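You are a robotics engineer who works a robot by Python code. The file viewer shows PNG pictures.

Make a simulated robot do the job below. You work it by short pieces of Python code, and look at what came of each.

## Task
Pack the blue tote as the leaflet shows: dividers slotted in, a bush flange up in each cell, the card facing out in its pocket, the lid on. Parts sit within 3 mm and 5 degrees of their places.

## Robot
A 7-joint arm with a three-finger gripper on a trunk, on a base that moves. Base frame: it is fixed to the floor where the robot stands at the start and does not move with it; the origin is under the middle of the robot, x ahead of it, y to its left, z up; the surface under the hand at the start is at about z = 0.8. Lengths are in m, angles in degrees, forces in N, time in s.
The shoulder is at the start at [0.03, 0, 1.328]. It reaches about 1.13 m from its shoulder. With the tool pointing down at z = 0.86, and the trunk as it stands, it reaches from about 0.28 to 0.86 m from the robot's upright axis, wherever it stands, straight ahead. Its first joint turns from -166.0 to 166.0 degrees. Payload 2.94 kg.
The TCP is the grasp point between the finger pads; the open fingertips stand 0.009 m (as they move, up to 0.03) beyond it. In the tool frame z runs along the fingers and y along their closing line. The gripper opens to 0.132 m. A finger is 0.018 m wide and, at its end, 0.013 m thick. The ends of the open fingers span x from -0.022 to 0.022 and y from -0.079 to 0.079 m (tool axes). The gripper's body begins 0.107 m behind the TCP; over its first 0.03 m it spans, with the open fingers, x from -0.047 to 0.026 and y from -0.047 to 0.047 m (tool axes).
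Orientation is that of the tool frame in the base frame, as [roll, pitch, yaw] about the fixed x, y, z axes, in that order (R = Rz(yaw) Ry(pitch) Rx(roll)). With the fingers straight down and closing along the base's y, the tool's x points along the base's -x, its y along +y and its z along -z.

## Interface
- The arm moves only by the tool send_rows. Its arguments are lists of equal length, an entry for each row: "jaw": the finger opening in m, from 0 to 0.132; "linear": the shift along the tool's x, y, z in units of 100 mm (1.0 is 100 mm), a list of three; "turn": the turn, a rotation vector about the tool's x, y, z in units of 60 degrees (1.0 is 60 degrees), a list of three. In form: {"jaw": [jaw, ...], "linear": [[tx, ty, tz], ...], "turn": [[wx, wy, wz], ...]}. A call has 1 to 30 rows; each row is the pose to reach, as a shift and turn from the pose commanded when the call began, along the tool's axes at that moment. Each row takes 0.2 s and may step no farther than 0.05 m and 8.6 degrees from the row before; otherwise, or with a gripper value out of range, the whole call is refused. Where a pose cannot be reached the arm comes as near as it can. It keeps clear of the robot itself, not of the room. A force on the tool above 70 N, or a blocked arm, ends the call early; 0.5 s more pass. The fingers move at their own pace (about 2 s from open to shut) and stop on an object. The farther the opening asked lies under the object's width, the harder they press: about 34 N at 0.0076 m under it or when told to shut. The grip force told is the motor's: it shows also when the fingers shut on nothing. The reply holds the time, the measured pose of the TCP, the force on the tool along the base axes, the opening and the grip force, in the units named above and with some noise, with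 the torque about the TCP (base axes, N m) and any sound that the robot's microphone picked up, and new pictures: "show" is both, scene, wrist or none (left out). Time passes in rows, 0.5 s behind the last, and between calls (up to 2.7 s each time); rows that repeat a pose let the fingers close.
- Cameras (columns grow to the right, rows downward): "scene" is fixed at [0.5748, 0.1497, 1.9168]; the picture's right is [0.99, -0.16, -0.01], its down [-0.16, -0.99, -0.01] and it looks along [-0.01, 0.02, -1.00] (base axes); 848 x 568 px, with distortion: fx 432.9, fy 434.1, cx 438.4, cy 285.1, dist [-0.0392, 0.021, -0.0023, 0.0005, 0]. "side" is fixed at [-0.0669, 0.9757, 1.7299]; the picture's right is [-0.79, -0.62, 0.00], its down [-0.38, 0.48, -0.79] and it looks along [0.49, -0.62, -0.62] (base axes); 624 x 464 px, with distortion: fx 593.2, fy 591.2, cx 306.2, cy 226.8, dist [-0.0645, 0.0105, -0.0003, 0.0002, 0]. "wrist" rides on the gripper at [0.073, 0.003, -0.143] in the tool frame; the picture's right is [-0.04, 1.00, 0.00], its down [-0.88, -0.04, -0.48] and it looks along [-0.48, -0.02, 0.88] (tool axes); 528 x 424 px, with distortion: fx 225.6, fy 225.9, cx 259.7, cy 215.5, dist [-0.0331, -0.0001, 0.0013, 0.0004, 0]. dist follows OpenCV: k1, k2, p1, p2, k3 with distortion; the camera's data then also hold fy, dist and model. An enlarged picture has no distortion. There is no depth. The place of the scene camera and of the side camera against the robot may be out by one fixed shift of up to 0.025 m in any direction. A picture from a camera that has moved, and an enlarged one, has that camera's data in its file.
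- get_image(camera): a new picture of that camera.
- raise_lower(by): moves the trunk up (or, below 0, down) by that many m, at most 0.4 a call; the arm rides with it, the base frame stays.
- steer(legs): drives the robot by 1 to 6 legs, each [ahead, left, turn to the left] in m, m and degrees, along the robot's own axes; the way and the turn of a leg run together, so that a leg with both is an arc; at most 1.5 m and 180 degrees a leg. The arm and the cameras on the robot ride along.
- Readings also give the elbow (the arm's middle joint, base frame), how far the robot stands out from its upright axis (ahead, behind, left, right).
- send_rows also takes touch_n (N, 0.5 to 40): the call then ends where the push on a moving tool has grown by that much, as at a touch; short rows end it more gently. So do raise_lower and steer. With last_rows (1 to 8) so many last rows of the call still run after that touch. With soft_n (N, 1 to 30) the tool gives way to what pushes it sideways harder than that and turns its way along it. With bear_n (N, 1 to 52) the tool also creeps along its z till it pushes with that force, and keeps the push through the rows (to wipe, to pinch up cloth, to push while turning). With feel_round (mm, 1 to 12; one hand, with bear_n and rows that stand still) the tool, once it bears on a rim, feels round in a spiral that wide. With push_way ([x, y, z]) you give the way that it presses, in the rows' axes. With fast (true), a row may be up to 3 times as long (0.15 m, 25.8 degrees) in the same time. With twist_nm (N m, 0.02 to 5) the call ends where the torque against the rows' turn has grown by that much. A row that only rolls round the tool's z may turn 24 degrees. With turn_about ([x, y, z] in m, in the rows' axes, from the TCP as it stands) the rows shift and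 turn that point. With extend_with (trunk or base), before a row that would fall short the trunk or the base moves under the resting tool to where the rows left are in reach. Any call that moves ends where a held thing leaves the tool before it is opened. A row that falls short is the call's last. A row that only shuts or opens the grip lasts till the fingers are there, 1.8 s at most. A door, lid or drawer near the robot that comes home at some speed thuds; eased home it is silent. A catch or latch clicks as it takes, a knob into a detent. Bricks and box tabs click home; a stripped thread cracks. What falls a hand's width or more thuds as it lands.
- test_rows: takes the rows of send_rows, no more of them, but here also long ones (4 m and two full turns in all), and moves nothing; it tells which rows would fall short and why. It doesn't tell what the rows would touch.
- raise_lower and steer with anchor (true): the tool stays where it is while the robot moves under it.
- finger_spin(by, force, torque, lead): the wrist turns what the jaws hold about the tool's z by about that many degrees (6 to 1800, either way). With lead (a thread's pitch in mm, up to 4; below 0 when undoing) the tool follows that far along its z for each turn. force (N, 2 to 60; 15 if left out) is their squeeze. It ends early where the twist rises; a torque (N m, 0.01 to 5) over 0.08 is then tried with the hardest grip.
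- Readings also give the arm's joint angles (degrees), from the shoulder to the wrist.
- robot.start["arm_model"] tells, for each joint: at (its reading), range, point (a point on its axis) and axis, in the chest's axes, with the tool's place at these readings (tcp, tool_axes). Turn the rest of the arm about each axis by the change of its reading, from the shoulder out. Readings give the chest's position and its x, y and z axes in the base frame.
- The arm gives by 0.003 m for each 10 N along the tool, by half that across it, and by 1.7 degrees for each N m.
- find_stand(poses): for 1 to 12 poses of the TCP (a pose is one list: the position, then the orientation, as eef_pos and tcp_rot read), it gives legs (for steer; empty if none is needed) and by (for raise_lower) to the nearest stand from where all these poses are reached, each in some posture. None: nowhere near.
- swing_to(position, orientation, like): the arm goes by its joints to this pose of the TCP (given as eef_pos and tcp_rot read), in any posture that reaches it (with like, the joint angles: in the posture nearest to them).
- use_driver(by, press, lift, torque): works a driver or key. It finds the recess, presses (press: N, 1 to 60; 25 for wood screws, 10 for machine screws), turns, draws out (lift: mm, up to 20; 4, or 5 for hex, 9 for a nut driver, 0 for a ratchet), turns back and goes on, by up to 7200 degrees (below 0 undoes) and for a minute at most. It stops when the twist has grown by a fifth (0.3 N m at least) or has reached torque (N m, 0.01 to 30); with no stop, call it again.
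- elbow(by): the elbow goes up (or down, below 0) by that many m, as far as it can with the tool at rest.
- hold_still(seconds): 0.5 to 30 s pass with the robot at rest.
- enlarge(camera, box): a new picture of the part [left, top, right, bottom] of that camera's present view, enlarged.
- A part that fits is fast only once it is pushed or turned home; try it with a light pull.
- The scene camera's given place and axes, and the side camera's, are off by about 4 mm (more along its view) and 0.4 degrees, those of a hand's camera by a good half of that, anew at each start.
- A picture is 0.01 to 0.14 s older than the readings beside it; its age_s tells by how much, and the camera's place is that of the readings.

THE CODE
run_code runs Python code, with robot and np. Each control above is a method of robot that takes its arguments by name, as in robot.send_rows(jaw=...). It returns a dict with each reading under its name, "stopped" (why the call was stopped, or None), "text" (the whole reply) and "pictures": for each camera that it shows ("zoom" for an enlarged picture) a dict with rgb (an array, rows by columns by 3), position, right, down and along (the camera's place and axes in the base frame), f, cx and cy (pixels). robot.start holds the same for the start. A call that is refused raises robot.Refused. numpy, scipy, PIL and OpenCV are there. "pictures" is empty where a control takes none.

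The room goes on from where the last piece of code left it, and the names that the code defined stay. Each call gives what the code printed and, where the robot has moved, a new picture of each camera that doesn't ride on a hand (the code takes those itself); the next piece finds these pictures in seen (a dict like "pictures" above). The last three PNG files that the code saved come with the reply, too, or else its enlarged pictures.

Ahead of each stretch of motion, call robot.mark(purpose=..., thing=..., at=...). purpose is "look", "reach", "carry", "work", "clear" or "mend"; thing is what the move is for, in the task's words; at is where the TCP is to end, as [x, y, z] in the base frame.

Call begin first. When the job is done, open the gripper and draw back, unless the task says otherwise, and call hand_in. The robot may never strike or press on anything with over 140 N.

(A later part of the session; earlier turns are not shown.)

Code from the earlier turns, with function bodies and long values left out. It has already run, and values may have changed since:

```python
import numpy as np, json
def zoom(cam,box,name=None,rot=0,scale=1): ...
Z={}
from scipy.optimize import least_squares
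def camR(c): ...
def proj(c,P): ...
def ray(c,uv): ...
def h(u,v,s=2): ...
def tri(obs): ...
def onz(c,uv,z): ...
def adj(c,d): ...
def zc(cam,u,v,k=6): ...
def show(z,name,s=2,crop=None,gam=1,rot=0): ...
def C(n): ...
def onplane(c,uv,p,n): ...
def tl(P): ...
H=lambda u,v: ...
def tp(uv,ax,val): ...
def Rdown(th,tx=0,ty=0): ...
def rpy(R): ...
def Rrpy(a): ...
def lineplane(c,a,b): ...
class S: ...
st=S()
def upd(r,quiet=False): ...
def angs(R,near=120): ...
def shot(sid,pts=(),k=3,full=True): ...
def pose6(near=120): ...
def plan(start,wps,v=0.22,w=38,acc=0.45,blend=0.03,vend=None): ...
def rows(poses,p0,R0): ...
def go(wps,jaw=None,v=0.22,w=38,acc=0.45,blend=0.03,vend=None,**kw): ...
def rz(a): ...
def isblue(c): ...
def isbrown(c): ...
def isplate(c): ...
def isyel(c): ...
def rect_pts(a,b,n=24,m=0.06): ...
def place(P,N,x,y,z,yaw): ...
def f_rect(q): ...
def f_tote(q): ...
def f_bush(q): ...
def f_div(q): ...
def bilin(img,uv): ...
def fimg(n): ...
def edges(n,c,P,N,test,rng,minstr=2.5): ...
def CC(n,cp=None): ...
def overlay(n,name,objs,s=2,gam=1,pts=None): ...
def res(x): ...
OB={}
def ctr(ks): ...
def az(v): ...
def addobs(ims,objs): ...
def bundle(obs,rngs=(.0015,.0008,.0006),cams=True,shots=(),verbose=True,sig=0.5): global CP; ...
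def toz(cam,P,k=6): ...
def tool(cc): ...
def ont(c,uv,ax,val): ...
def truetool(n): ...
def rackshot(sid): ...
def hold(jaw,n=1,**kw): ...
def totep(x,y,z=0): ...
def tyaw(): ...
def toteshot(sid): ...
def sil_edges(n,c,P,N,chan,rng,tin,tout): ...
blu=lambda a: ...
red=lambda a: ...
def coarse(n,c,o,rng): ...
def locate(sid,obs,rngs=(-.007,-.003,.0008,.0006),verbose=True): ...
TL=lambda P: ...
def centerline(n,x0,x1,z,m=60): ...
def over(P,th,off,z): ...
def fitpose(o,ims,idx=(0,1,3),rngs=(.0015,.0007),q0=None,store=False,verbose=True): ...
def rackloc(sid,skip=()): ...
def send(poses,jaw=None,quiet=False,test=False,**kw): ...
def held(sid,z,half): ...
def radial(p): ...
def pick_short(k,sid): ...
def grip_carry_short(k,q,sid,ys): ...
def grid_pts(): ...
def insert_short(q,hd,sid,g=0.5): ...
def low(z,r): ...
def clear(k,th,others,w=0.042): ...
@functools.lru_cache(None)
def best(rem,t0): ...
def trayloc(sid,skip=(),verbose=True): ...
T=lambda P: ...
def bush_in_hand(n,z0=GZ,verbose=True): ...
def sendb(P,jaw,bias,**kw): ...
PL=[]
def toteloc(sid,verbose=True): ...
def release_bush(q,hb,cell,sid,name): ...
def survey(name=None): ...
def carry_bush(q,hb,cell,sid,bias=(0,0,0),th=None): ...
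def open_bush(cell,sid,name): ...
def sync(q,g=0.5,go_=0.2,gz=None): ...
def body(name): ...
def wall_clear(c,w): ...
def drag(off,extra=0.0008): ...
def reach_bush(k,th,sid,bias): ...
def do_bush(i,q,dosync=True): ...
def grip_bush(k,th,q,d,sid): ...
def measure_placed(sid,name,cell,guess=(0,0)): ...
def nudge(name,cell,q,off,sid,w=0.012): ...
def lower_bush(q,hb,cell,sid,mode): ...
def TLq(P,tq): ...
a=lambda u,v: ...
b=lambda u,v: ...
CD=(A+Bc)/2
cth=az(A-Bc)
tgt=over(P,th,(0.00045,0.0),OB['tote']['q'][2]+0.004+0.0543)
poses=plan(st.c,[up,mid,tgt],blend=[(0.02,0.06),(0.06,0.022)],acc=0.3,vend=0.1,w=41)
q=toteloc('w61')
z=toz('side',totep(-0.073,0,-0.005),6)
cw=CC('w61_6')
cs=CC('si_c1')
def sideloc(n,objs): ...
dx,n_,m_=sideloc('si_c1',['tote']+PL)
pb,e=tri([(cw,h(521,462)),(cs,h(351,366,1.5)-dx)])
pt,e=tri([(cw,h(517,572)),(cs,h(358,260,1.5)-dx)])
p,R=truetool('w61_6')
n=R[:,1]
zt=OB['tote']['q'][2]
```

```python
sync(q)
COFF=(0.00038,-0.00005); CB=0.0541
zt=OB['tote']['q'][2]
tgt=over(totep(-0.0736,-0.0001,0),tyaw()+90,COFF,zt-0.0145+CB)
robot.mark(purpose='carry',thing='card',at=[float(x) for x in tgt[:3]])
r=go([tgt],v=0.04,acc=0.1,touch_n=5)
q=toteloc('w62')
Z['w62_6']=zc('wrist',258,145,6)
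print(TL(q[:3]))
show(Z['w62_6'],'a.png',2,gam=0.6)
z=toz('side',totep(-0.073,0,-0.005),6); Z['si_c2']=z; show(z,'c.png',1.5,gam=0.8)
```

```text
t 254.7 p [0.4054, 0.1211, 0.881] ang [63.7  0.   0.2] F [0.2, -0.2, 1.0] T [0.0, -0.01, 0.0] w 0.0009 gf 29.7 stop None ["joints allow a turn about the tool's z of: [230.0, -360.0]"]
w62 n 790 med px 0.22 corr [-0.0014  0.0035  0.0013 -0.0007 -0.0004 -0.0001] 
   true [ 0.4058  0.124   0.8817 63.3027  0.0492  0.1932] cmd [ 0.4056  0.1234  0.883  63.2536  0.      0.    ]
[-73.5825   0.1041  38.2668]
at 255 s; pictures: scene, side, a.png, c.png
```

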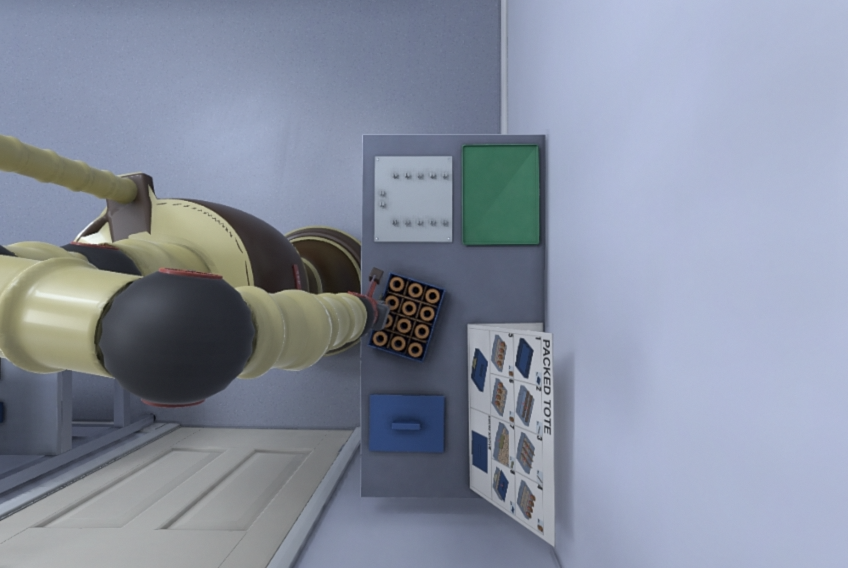

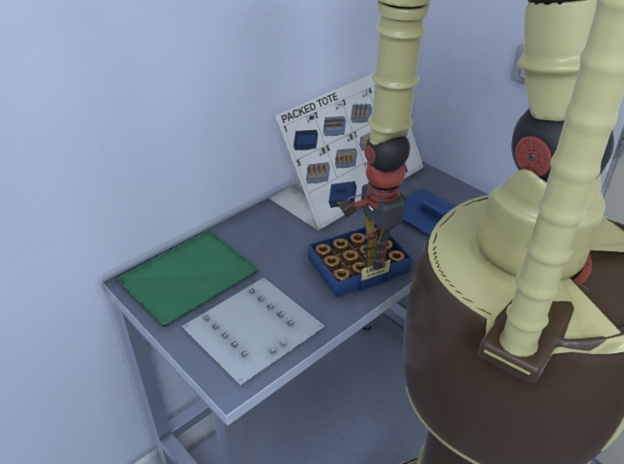

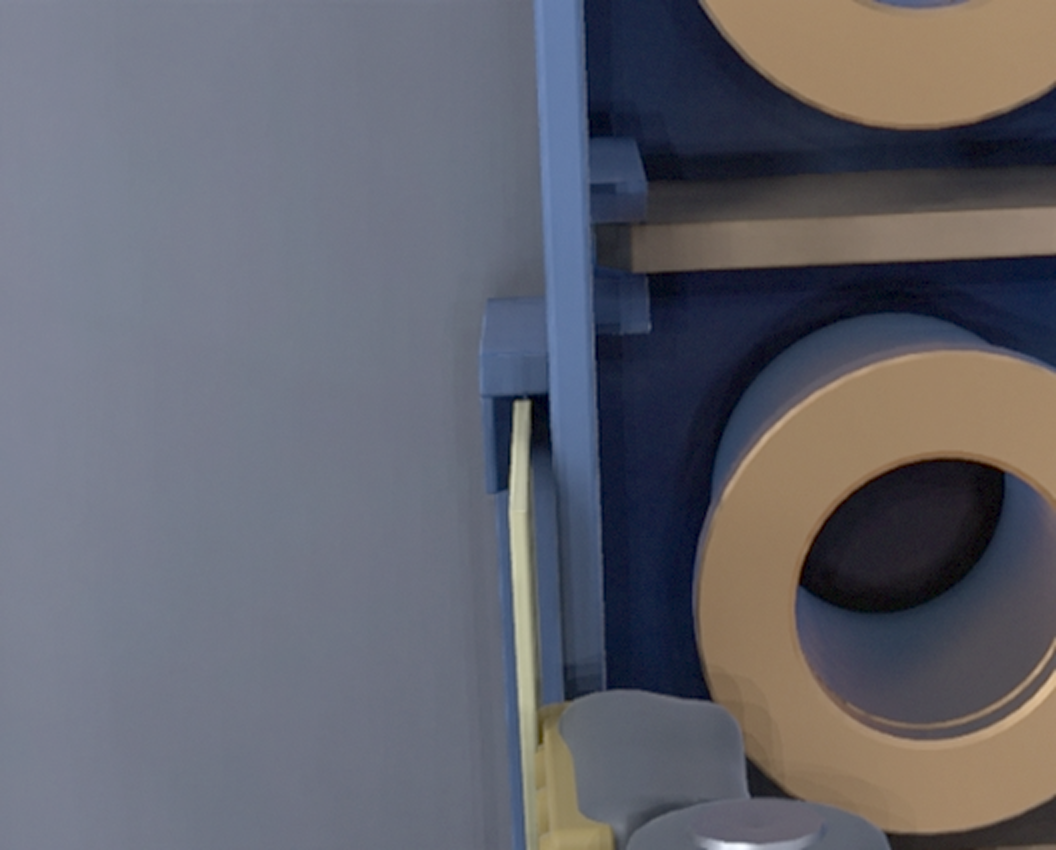

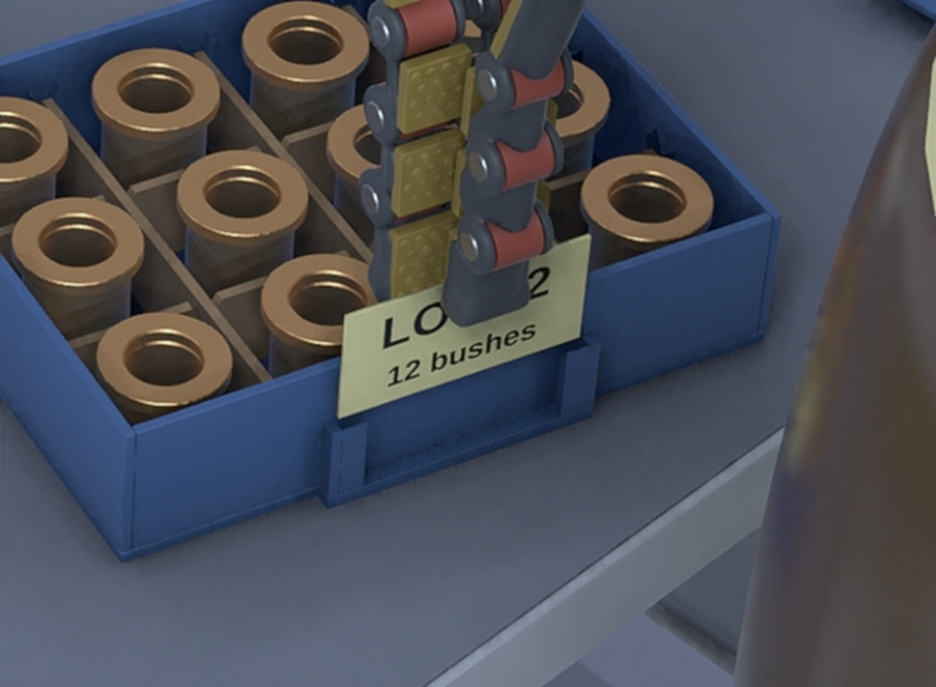

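```python
cw=CC('w62_6'); p,R=truetool('w62_6')
nb=p+R@np.array([0.03538,-0.00005,0.05386]); print('pred',TL(nb), TL(onz(cw,h(523,401),nb[2])), 'post',TL(onz(cw,h(520,395),zt-0.0175)),'wall',TL(onz(cw,h(549,395),zt)))
Rt=Rdown(tyaw()+90); ey=Rt[:,0]; ex=Rt[:,1]
a=st.c.copy(); a[:3]+=ey*(-0.00055)+ex*0.00035+np.array([0,0,-0.0008])
b=a.copy(); b[:3]+=ex*0.00035+np.array([0,0,-0.0097])
robot.mark(purpose='carry',thing='card',at=[float(x) for x in b[:3]])
r=go([a,b],v=0.012,acc=0.03,blend=0.0005,touch_n=4)
q=toteloc('w63')
Z['w63_6']=zc('wrist',258,145,6)
print(TL(q[:3]))
show(Z['w63_6'],'a.png',2,gam=0.6)
z=toz('side',totep(-0.073,0,-0.005),6); Z['si_c3']=z; show(z,'c.png',1.5,gam=0.8)
```

```text
pred [-73.7093  35.6655 -15.4735] [-73.5996  35.7131 -15.4735] post [-73.8322  35.7703 -17.5   ] wall [-71.5941  38.8582   0.    ]
t 256.3 p [0.4051, 0.1214, 0.8723] ang [63.6  0.   0.1] F [0.0, -0.1, -0.1] T [-0.01, 0.02, 0.04] w 0.0009 gf 29.3 stop None ["joints allow a turn about the tool's z of: [230.0, -360.0]"]
w63 n 743 med px 0.21 corr [-0.0024  0.0037  0.0004 -0.      0.0013  0.0011] 
   true [ 0.4064  0.1236  0.872  63.2839  0.0172  0.1807] cmd [ 0.4059  0.1226  0.8725 63.2536  0.      0.    ]
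[-72.8532   0.0348  28.5847]
at 256 s; pictures: scene, side, a.png, c.png
```

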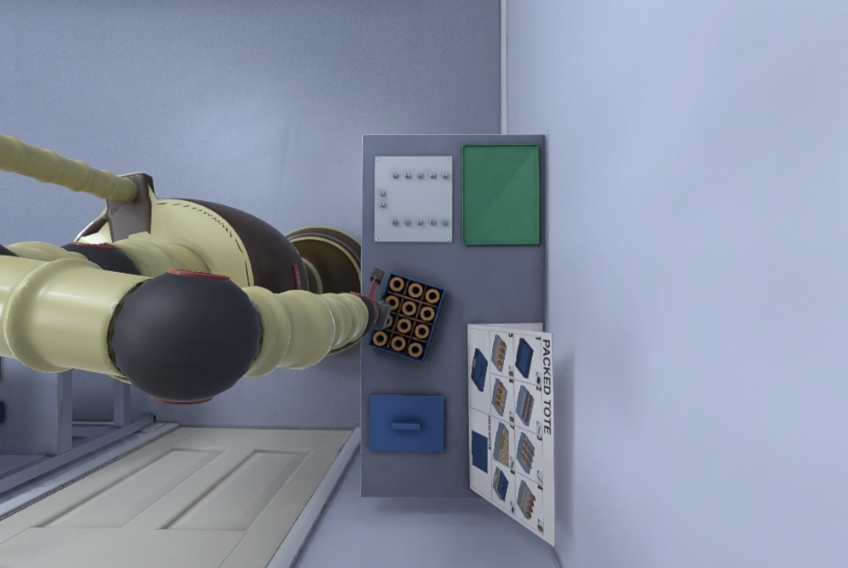

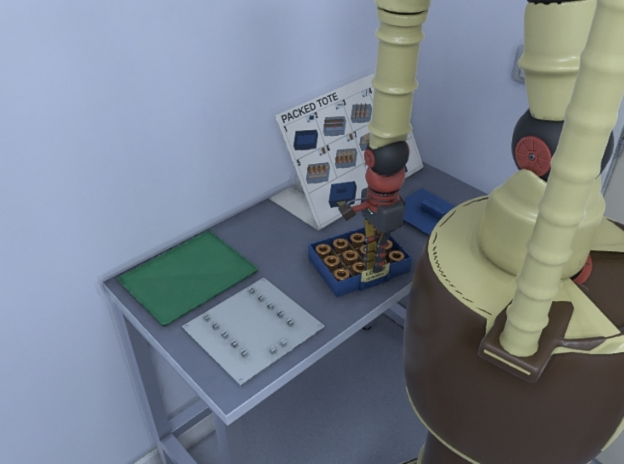

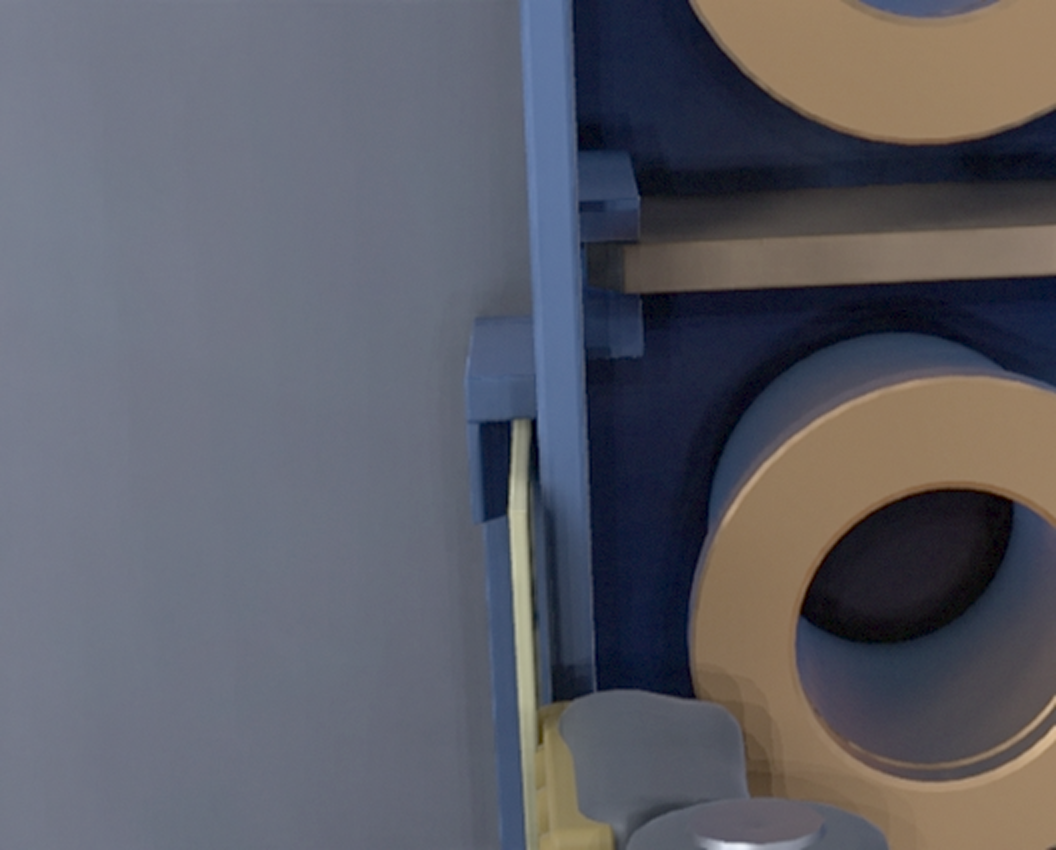

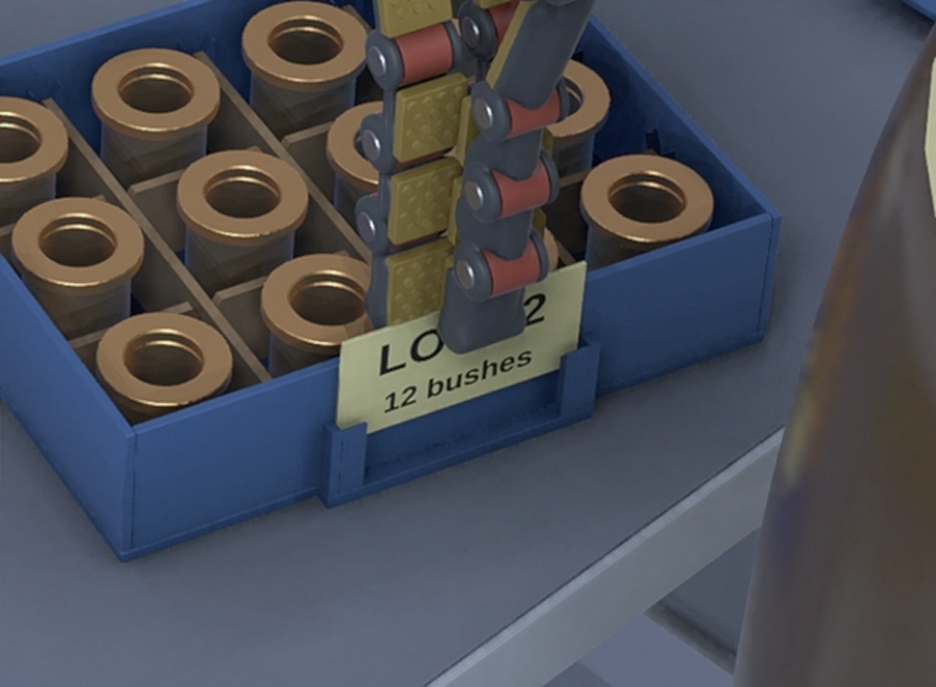

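```python
robot.mark(purpose='clear',thing='card',at=[float(x) for x in st.c[:3]])
r=hold(0.008)
print(r['text'])
shot('w64',full=False)
Z['w64_6']=zc('wrist',258,145,6)
show(Z['w64_6'],'a.png',2,gam=0.6)
z=toz('side',totep(-0.073,0,-0.005),6); Z['si_c4']=z; show(z,'c.png',2,gam=0.8)
```

```text
t 257.2 p [0.4043, 0.121, 0.8717] ang [63.6  0.   0.1] F [-0.9, 0.9, 0.1] T [-0.02, -0.01, 0.02] w 0.0079 gf 0.0 stop None ['mean force: [0.08, 0.05, -0.12]', "joints allow a turn about the tool's z of: [230.0, -360.0]"]
time: 257.2
eef_pos: [0.4043, 0.121, 0.8717]
tcp_rot: [-180.0, -0.1, 63.6]
force: [-0.9, 0.9, 0.1]
mean force: [0.08, 0.05, -0.12]
wrist_torque: [-0.02, -0.01, 0.02]
grip_width: 0.0079
grip_force: 0.0
joint angles: [17.0, 14.9, 61.2, 102.6, 8.1, 1.1, 91.0]
elbow: [0.3513, 0.1374, 1.5558]
joints allow a turn about the tool's z of: [230.0, -360.0]
trunk travel left (down, up): [-0.391, 0.149]
robot x, y, heading: [0.0479, 0.2209, -0.4]
stands out: [0.419, 0.287, 0.273, 0.27]
chest position: [0.0554, 0.2195, 1.3239]
chest axes: [[1.0, -0.0037, -0.0036], [0.0037, 1.0, 0.0], [0.0036, 0.0, 1.0]]
at 257 s; pictures: scene, side, a.png, c.png
```

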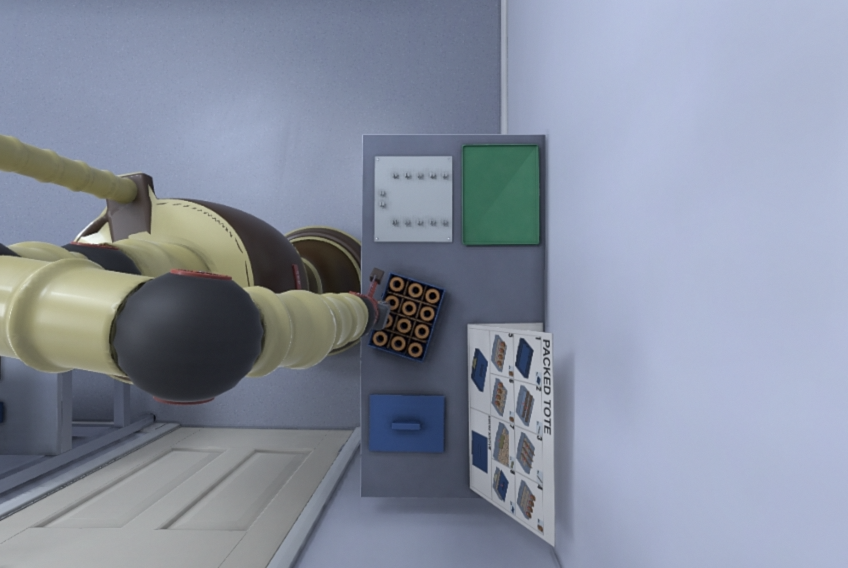

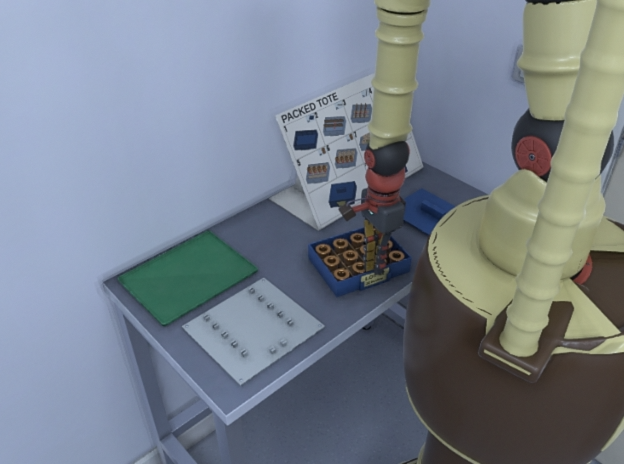

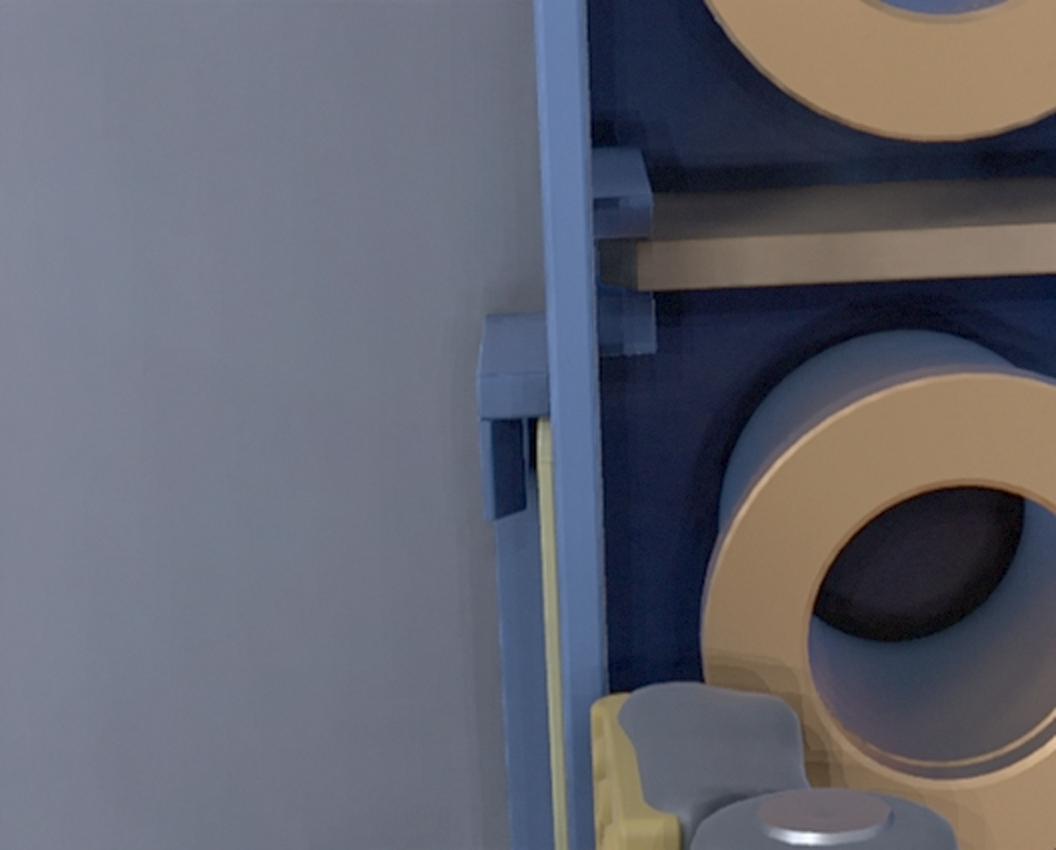

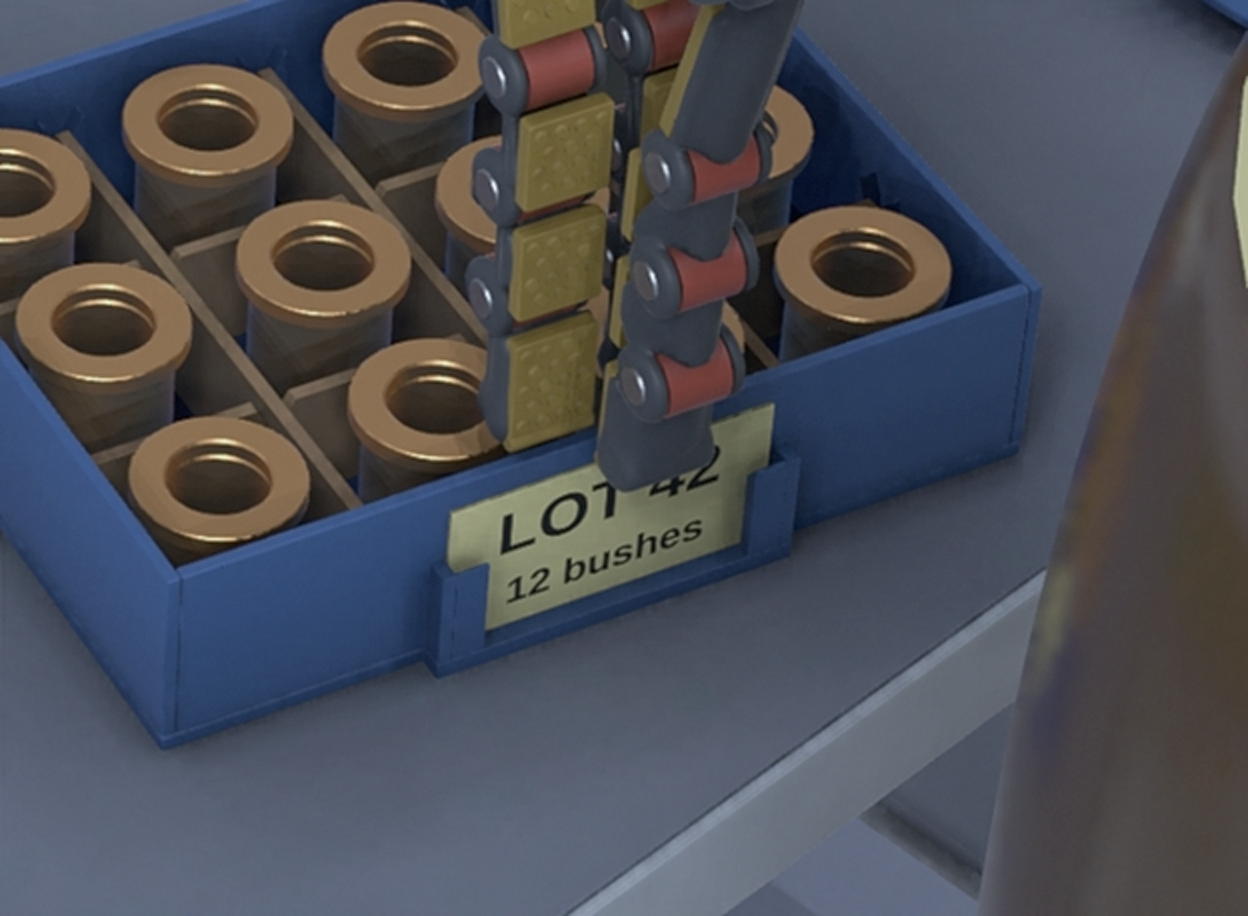

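```python
cs=CC('si_c4'); dx,_,_=sideloc('si_c4',['tote']+PL)
Rt=Rdown(tyaw()+90); ex=Rt[:,1]
for uv in [(450,512),(774,403),(486,629),(741,545)]:
    print(uv,TL(onplane(cs,h(*uv)-dx,totep(-0.0730,0,0),ex)))
print(OB['lid']['q'])
L=OB['lid']['q']
Z['sc_l1']=toz('scene',np.r_[L[:2],0.81],6); Z['si_l1']=toz('side',np.r_[L[:2],0.81],5)
show(Z['sc_l1'],'a.png',1.5,gam=0.7); show(Z['si_l1'],'b.png',1.5,gam=0.7)
z=zc('side',370,178,4); show(z,'c.png',2,gam=0.8)
```

```text
(450, 512) [-73.      36.1698  -4.5928]
(774, 403) [-73.     -34.0451  -4.942 ]
(486, 629) [-73.      26.31   -38.7529]
(741, 545) [-73.     -29.9884 -40.0232]
[  0.4242  -0.1773   0.8088 -10.406    0.0948   0.0718]
at 257 s; pictures: a.png, b.png, c.png
```

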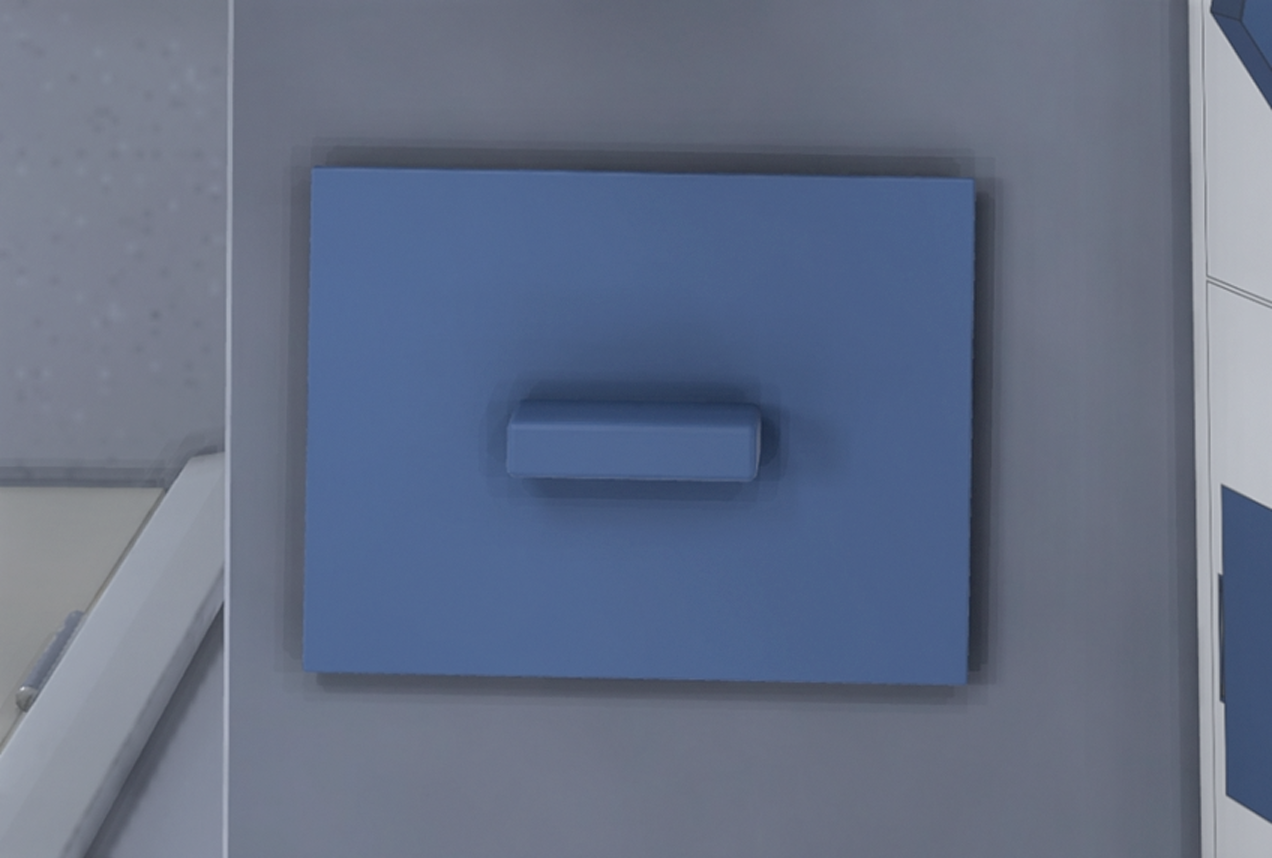

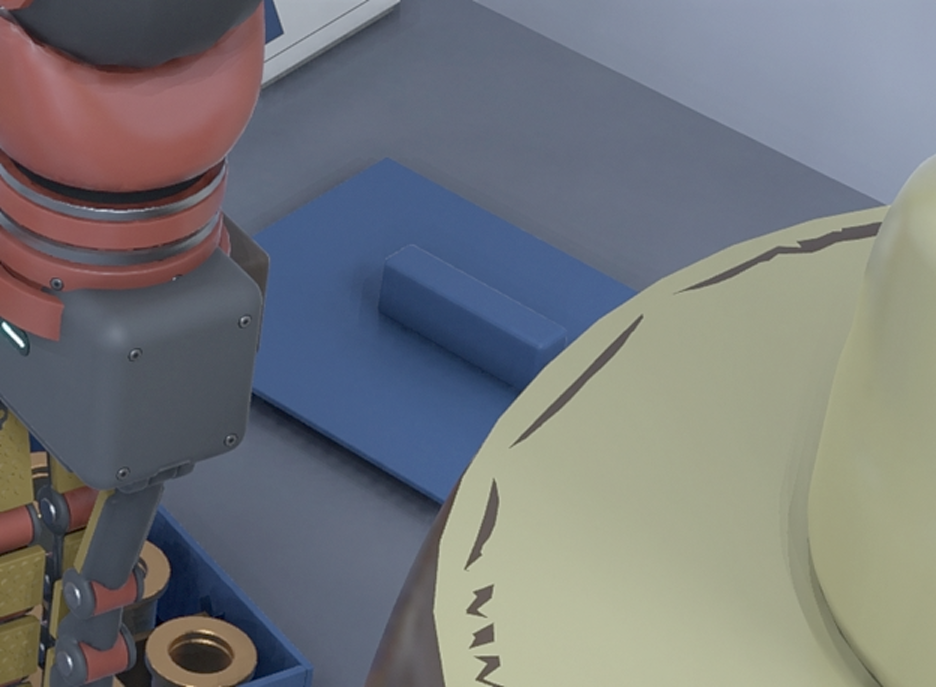

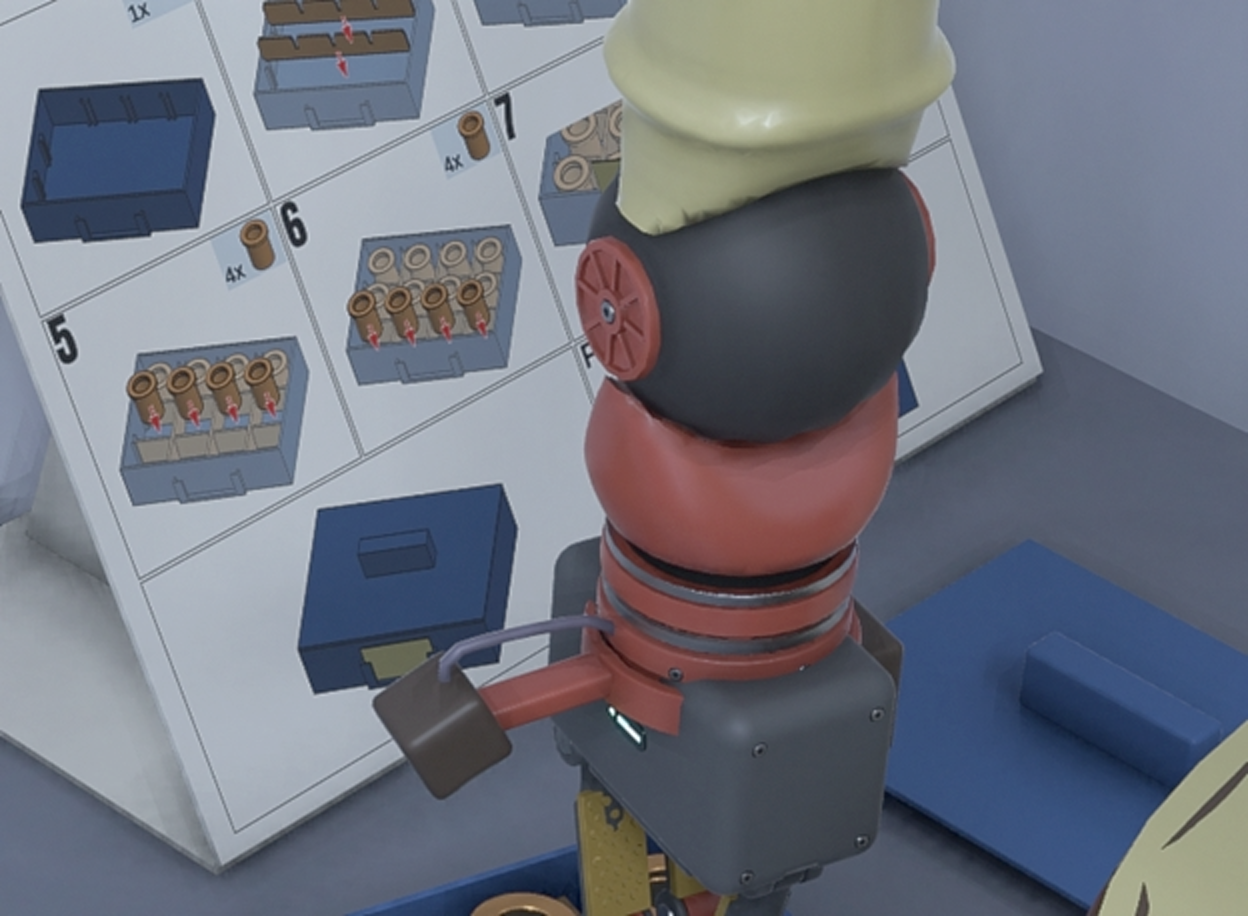

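```python
ql=fitpose('lid',['sc_l1','si_l1'],idx=(0,1,2,3))
c1=CC('sc_l1'); c2=CC('si_l1')
def LL(P,q=None):
    q=OB['lid']['q'] if q is None else q; a=np.radians(q[3]); d=np.array(P)-q[:3]
    return np.array([np.cos(a)*d[0]+np.sin(a)*d[1],-np.sin(a)*d[0]+np.cos(a)*d[1],d[2]])*1000
for u1,u2 in [((754,425),(385,261)),((753,481),(413,244)),((508,476),(565,330)),((509,422),(538,351))]:
    P,e=tri([(c1,h(*u1,1.5)),(c2,h(*u2,1.5))]); print(LL(P),e)
print(LL(onz(c2,h(379,312,1.5),ql[2])), LL(onz(c1,h(757,404,1.5),ql[2])), LL(onz(c1,h(520,400,1.5),ql[2])))
L=OB['lid']['q']
tgt=np.array([L[0],L[1],0.872,L[3],0,0])
up=st.c.copy(); up[2]=0.905
mid=tgt.copy(); mid[2]=0.905
poses=plan(st.c,[up,mid,tgt],blend=[(0.025,0.05),(0.06,0.022)],acc=0.3,vend=0.1,w=41)
print(len(poses)); print(np.round(poses,4))
print(send(poses,test=True))
```

```text
lid n 134 med 0.17 q [  0.4243  -0.1774   0.8089 -10.4261   0.0948   0.0718] delta [ 0.0001 -0.      0.0001 -0.0201]
[33.984   7.6046 23.3689] [np.float64(0.32210066358774564), np.float64(0.32210066358748396)]
[34.0412 -7.9228 23.181 ] [np.float64(0.18000976433211596), np.float64(0.18000976433210455)]
[-33.7634  -6.954   23.869 ] [np.float64(0.6636907236733064), np.float64(0.6636907236732843)]
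[-33.9103   7.5893  22.3401] [np.float64(0.6596799109008459), np.float64(0.6596799109007813)]
[34.4542  5.6379  0.1248] [33.8058  6.6476  0.1248] [-33.8664   6.521    0.1248]
18
[[  0.4059   0.1226   0.8779  63.2536   0.       0.    ]
 [  0.4062   0.1187   0.8934  62.299    0.       0.    ]
 [  0.4074   0.0986   0.904   57.3472   0.       0.    ]
 [  0.4091   0.0698   0.905   50.2926   0.       0.    ]
 [  0.4111   0.0381   0.905   42.4962   0.       0.    ]
 [  0.413    0.0063   0.905   34.6998   0.       0.    ]
 [  0.4149  -0.025    0.905   27.0128   0.       0.    ]
 [  0.4167  -0.0538   0.905   19.9371   0.       0.    ]
 [  0.4183  -0.0798   0.905   13.5352   0.       0.    ]
 [  0.4197  -0.1032   0.905    7.8073   0.       0.    ]
 [  0.4209  -0.1238   0.905    2.7531   0.       0.    ]
 [  0.422   -0.1416   0.9047  -1.627    0.       0.    ]
 [  0.4229  -0.1567   0.9027  -5.3334   0.       0.    ]
 [  0.4237  -0.169    0.8978  -8.3657   0.       0.    ]
 [  0.4241  -0.1766   0.8882 -10.2272   0.       0.    ]
 [  0.4242  -0.1773   0.8792 -10.406    0.       0.    ]
 [  0.4242  -0.1773   0.8738 -10.406    0.       0.    ]
 [  0.4242  -0.1773   0.872  -10.406    0.       0.    ]]
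every row is in reach
at 257 s; pictures: scene, side
```

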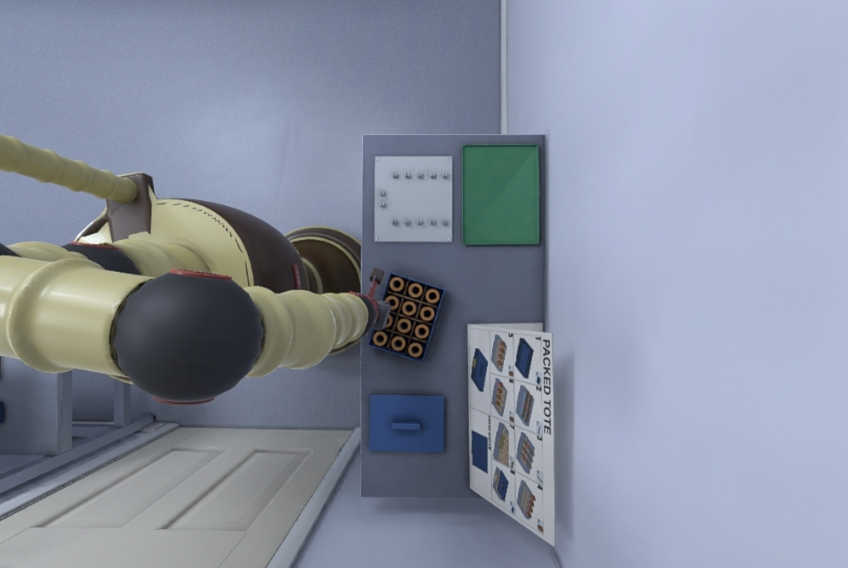

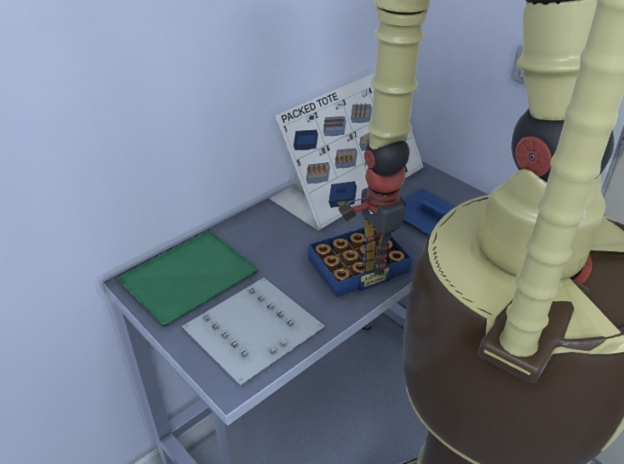

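```python
tgt=np.array([L[0],L[1],0.867,L[3],0,0])
up=st.c.copy(); up[2]=0.905
mid=tgt.copy(); mid[2]=0.905
poses=plan(st.c,[up,mid,tgt],blend=[(0.025,0.05),(0.06,0.022)],acc=0.3,vend=0.1,w=41)
J=np.interp(np.arange(len(poses)),[1,9],[0.008,0.034])
robot.mark(purpose='reach',thing='lid',at=[float(L[0]),float(L[1]),0.841])
r=send(poses,J)
shot('w65',full=True)
for i,(u,v,kk) in enumerate([(260,110,2.2),(130,140,2.),(390,140,2.),(260,240,2.),(258,195,4)]): Z[f'w65_{i}']=zc('wrist',u,v,kk)
q=locate('w65',[(f'w65_{i}','lid') for i in range(4)]+[('w65_all','lid')])
print(LL(q[:3]))
overlay('w65_all','a.png',['lid'],gam=0.7)
survey('b.png')
```

```text
t 261.4 p [0.4249, -0.1806, 0.8662] ang [-9.7  0.  -0.1] F [0.1, -0.3, 0.0] T [0.01, -0.01, -0.02] w 0.034 gf 0.1 stop None ["joints allow a turn about the tool's z of: [30.0, -310.0]"]
w65 n 226 med px 0.11 corr [0.0008 0.004  0.0002 0.0056 0.0029 0.0013] 
   true [  0.424   -0.1777   0.8655 -10.1795   0.2995  -0.2204] cmd [  0.4242  -0.1773   0.867  -10.406    0.       0.    ]
[-0.0979 -0.343  56.7042]
tote n 384 med 0.17 q [  0.4714   0.0908   0.8434 -26.738    0.0718   0.0946   0.0028] delta [-0.      0.      0.0084]
   b10 off [-1.63 -0.84] 1.83 z -3.94
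   b11 off [0.61 1.05] 1.22 z -3.92
   b12 off [0.21 0.6 ] 0.64 z -3.85
   b13 off [-0.29 -0.32] 0.44 z -3.73
   b03 off [0.47 1.31] 1.39 z -3.85
   b02 off [-0.11  0.12] 0.16 z -3.8
   b01 off [-0.23  1.53] 1.54 z -3.87
   b00 off [1.68 0.72] 1.83 z -3.74
   b21 off [-0.87 -0.12] 0.88 z -3.84
   b20 off [1.04 0.22] 1.06 z -3.78
   b22 off [-0.63 -0.55] 0.84 z -3.78
   b23 off [-0.44  1.58] 1.64 z -3.71
at 261 s; pictures: scene, side, a.png, b.png
```

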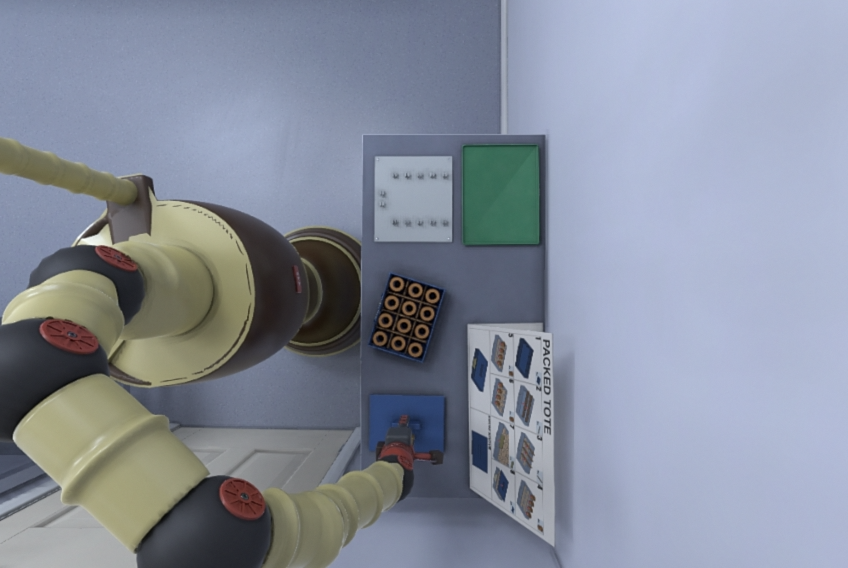

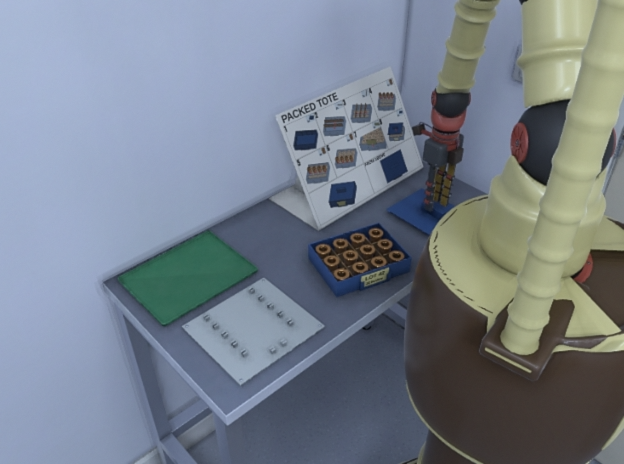

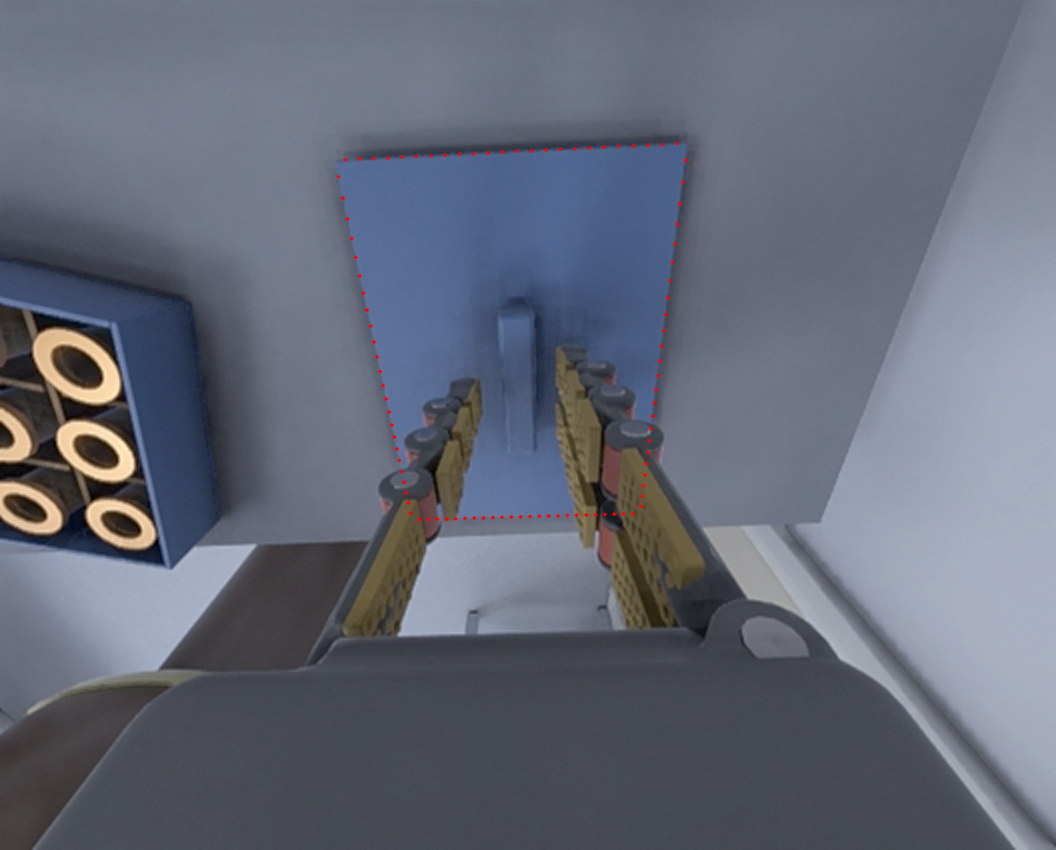

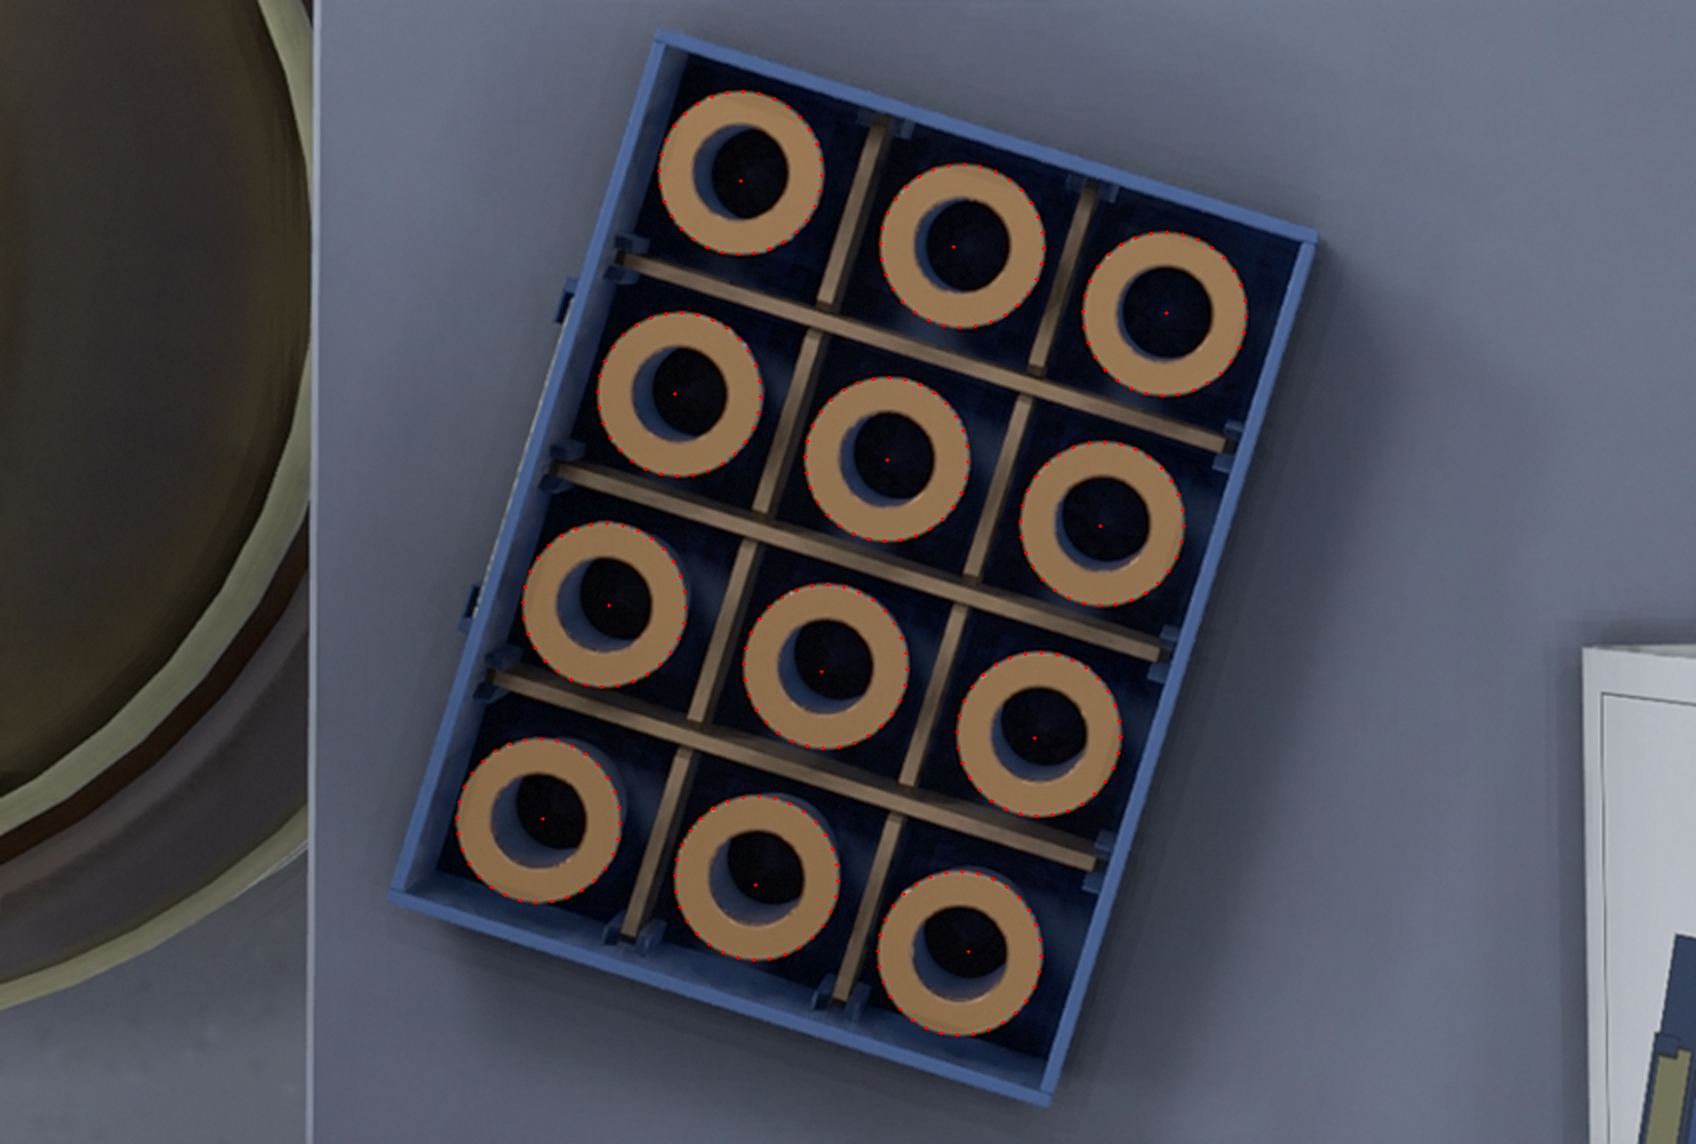

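```python
sync(q,gz=0.7)
tgt=np.array([L[0],L[1],0.8417,L[3]-0.1,0,0])
robot.mark(purpose='reach',thing='lid',at=[float(x) for x in tgt[:3]])
poses=plan(st.c,[tgt],v=0.06,acc=0.15)
J=list(np.linspace(0.034,0.027,len(poses)))+[0.004]
r=send(np.vstack([poses,poses[-1:]]),J)
print(r['text'])
shot('w66',full=True)
for i,(u,v,kk) in enumerate([(260,110,2.2),(130,140,2.),(390,140,2.),(260,240,2.),(258,195,4)]): Z[f'w66_{i}']=zc('wrist',u,v,kk)
q=locate('w66',[(f'w66_{i}','lid') for i in range(4)]+[('w66_all','lid')])
print(LL(q[:3]))
overlay('w66_all','a.png',['lid'],gam=0.7); show(Z['w66_4'],'b.png',1.5,gam=0.7)
```

```text
t 263.8 p [0.4245, -0.1804, 0.8395] ang [-10.2   0.4  -0.1] F [-0.8, 0.3, 0.0] T [-0.01, -0.04, -0.03] w 0.0157 gf 33.6 stop None ["joints allow a turn about the tool's z of: [30.0, -310.0]"]
time: 263.8
eef_pos: [0.4245, -0.1804, 0.8395]
tcp_rot: [-179.6, 0.1, -10.2]
force: [-0.8, 0.3, 0.0]
wrist_torque: [-0.01, -0.04, -0.03]
grip_width: 0.0157
grip_force: 33.6
joint angles: [49.2, 38.3, 42.3, 82.7, 1.0, 16.7, 139.9]
elbow: [0.3152, -0.0574, 1.4959]
joints allow a turn about the tool's z of: [30.0, -310.0]
trunk travel left (down, up): [-0.388, 0.152]
robot x, y, heading: [0.0479, 0.2209, -0.4]
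stands out: [0.472, 0.287, 0.27, 0.464]
chest position: [0.0552, 0.217, 1.3236]
chest axes: [[1.0, -0.0037, -0.0037], [0.0037, 1.0, 0.0028], [0.0037, -0.0028, 1.0]]
w66 n 235 med px 0.09 corr [0.0002 0.0036 0.0005 0.0042 0.0032 0.0033] 
   true [  0.4247  -0.178    0.8407 -10.4028   0.588   -0.215 ] cmd [  0.4242  -0.1773   0.8417 -10.506    0.       0.    ]
[ 0.5817 -0.5459 31.9119]
at 264 s; pictures: scene, side, a.png, b.png
```

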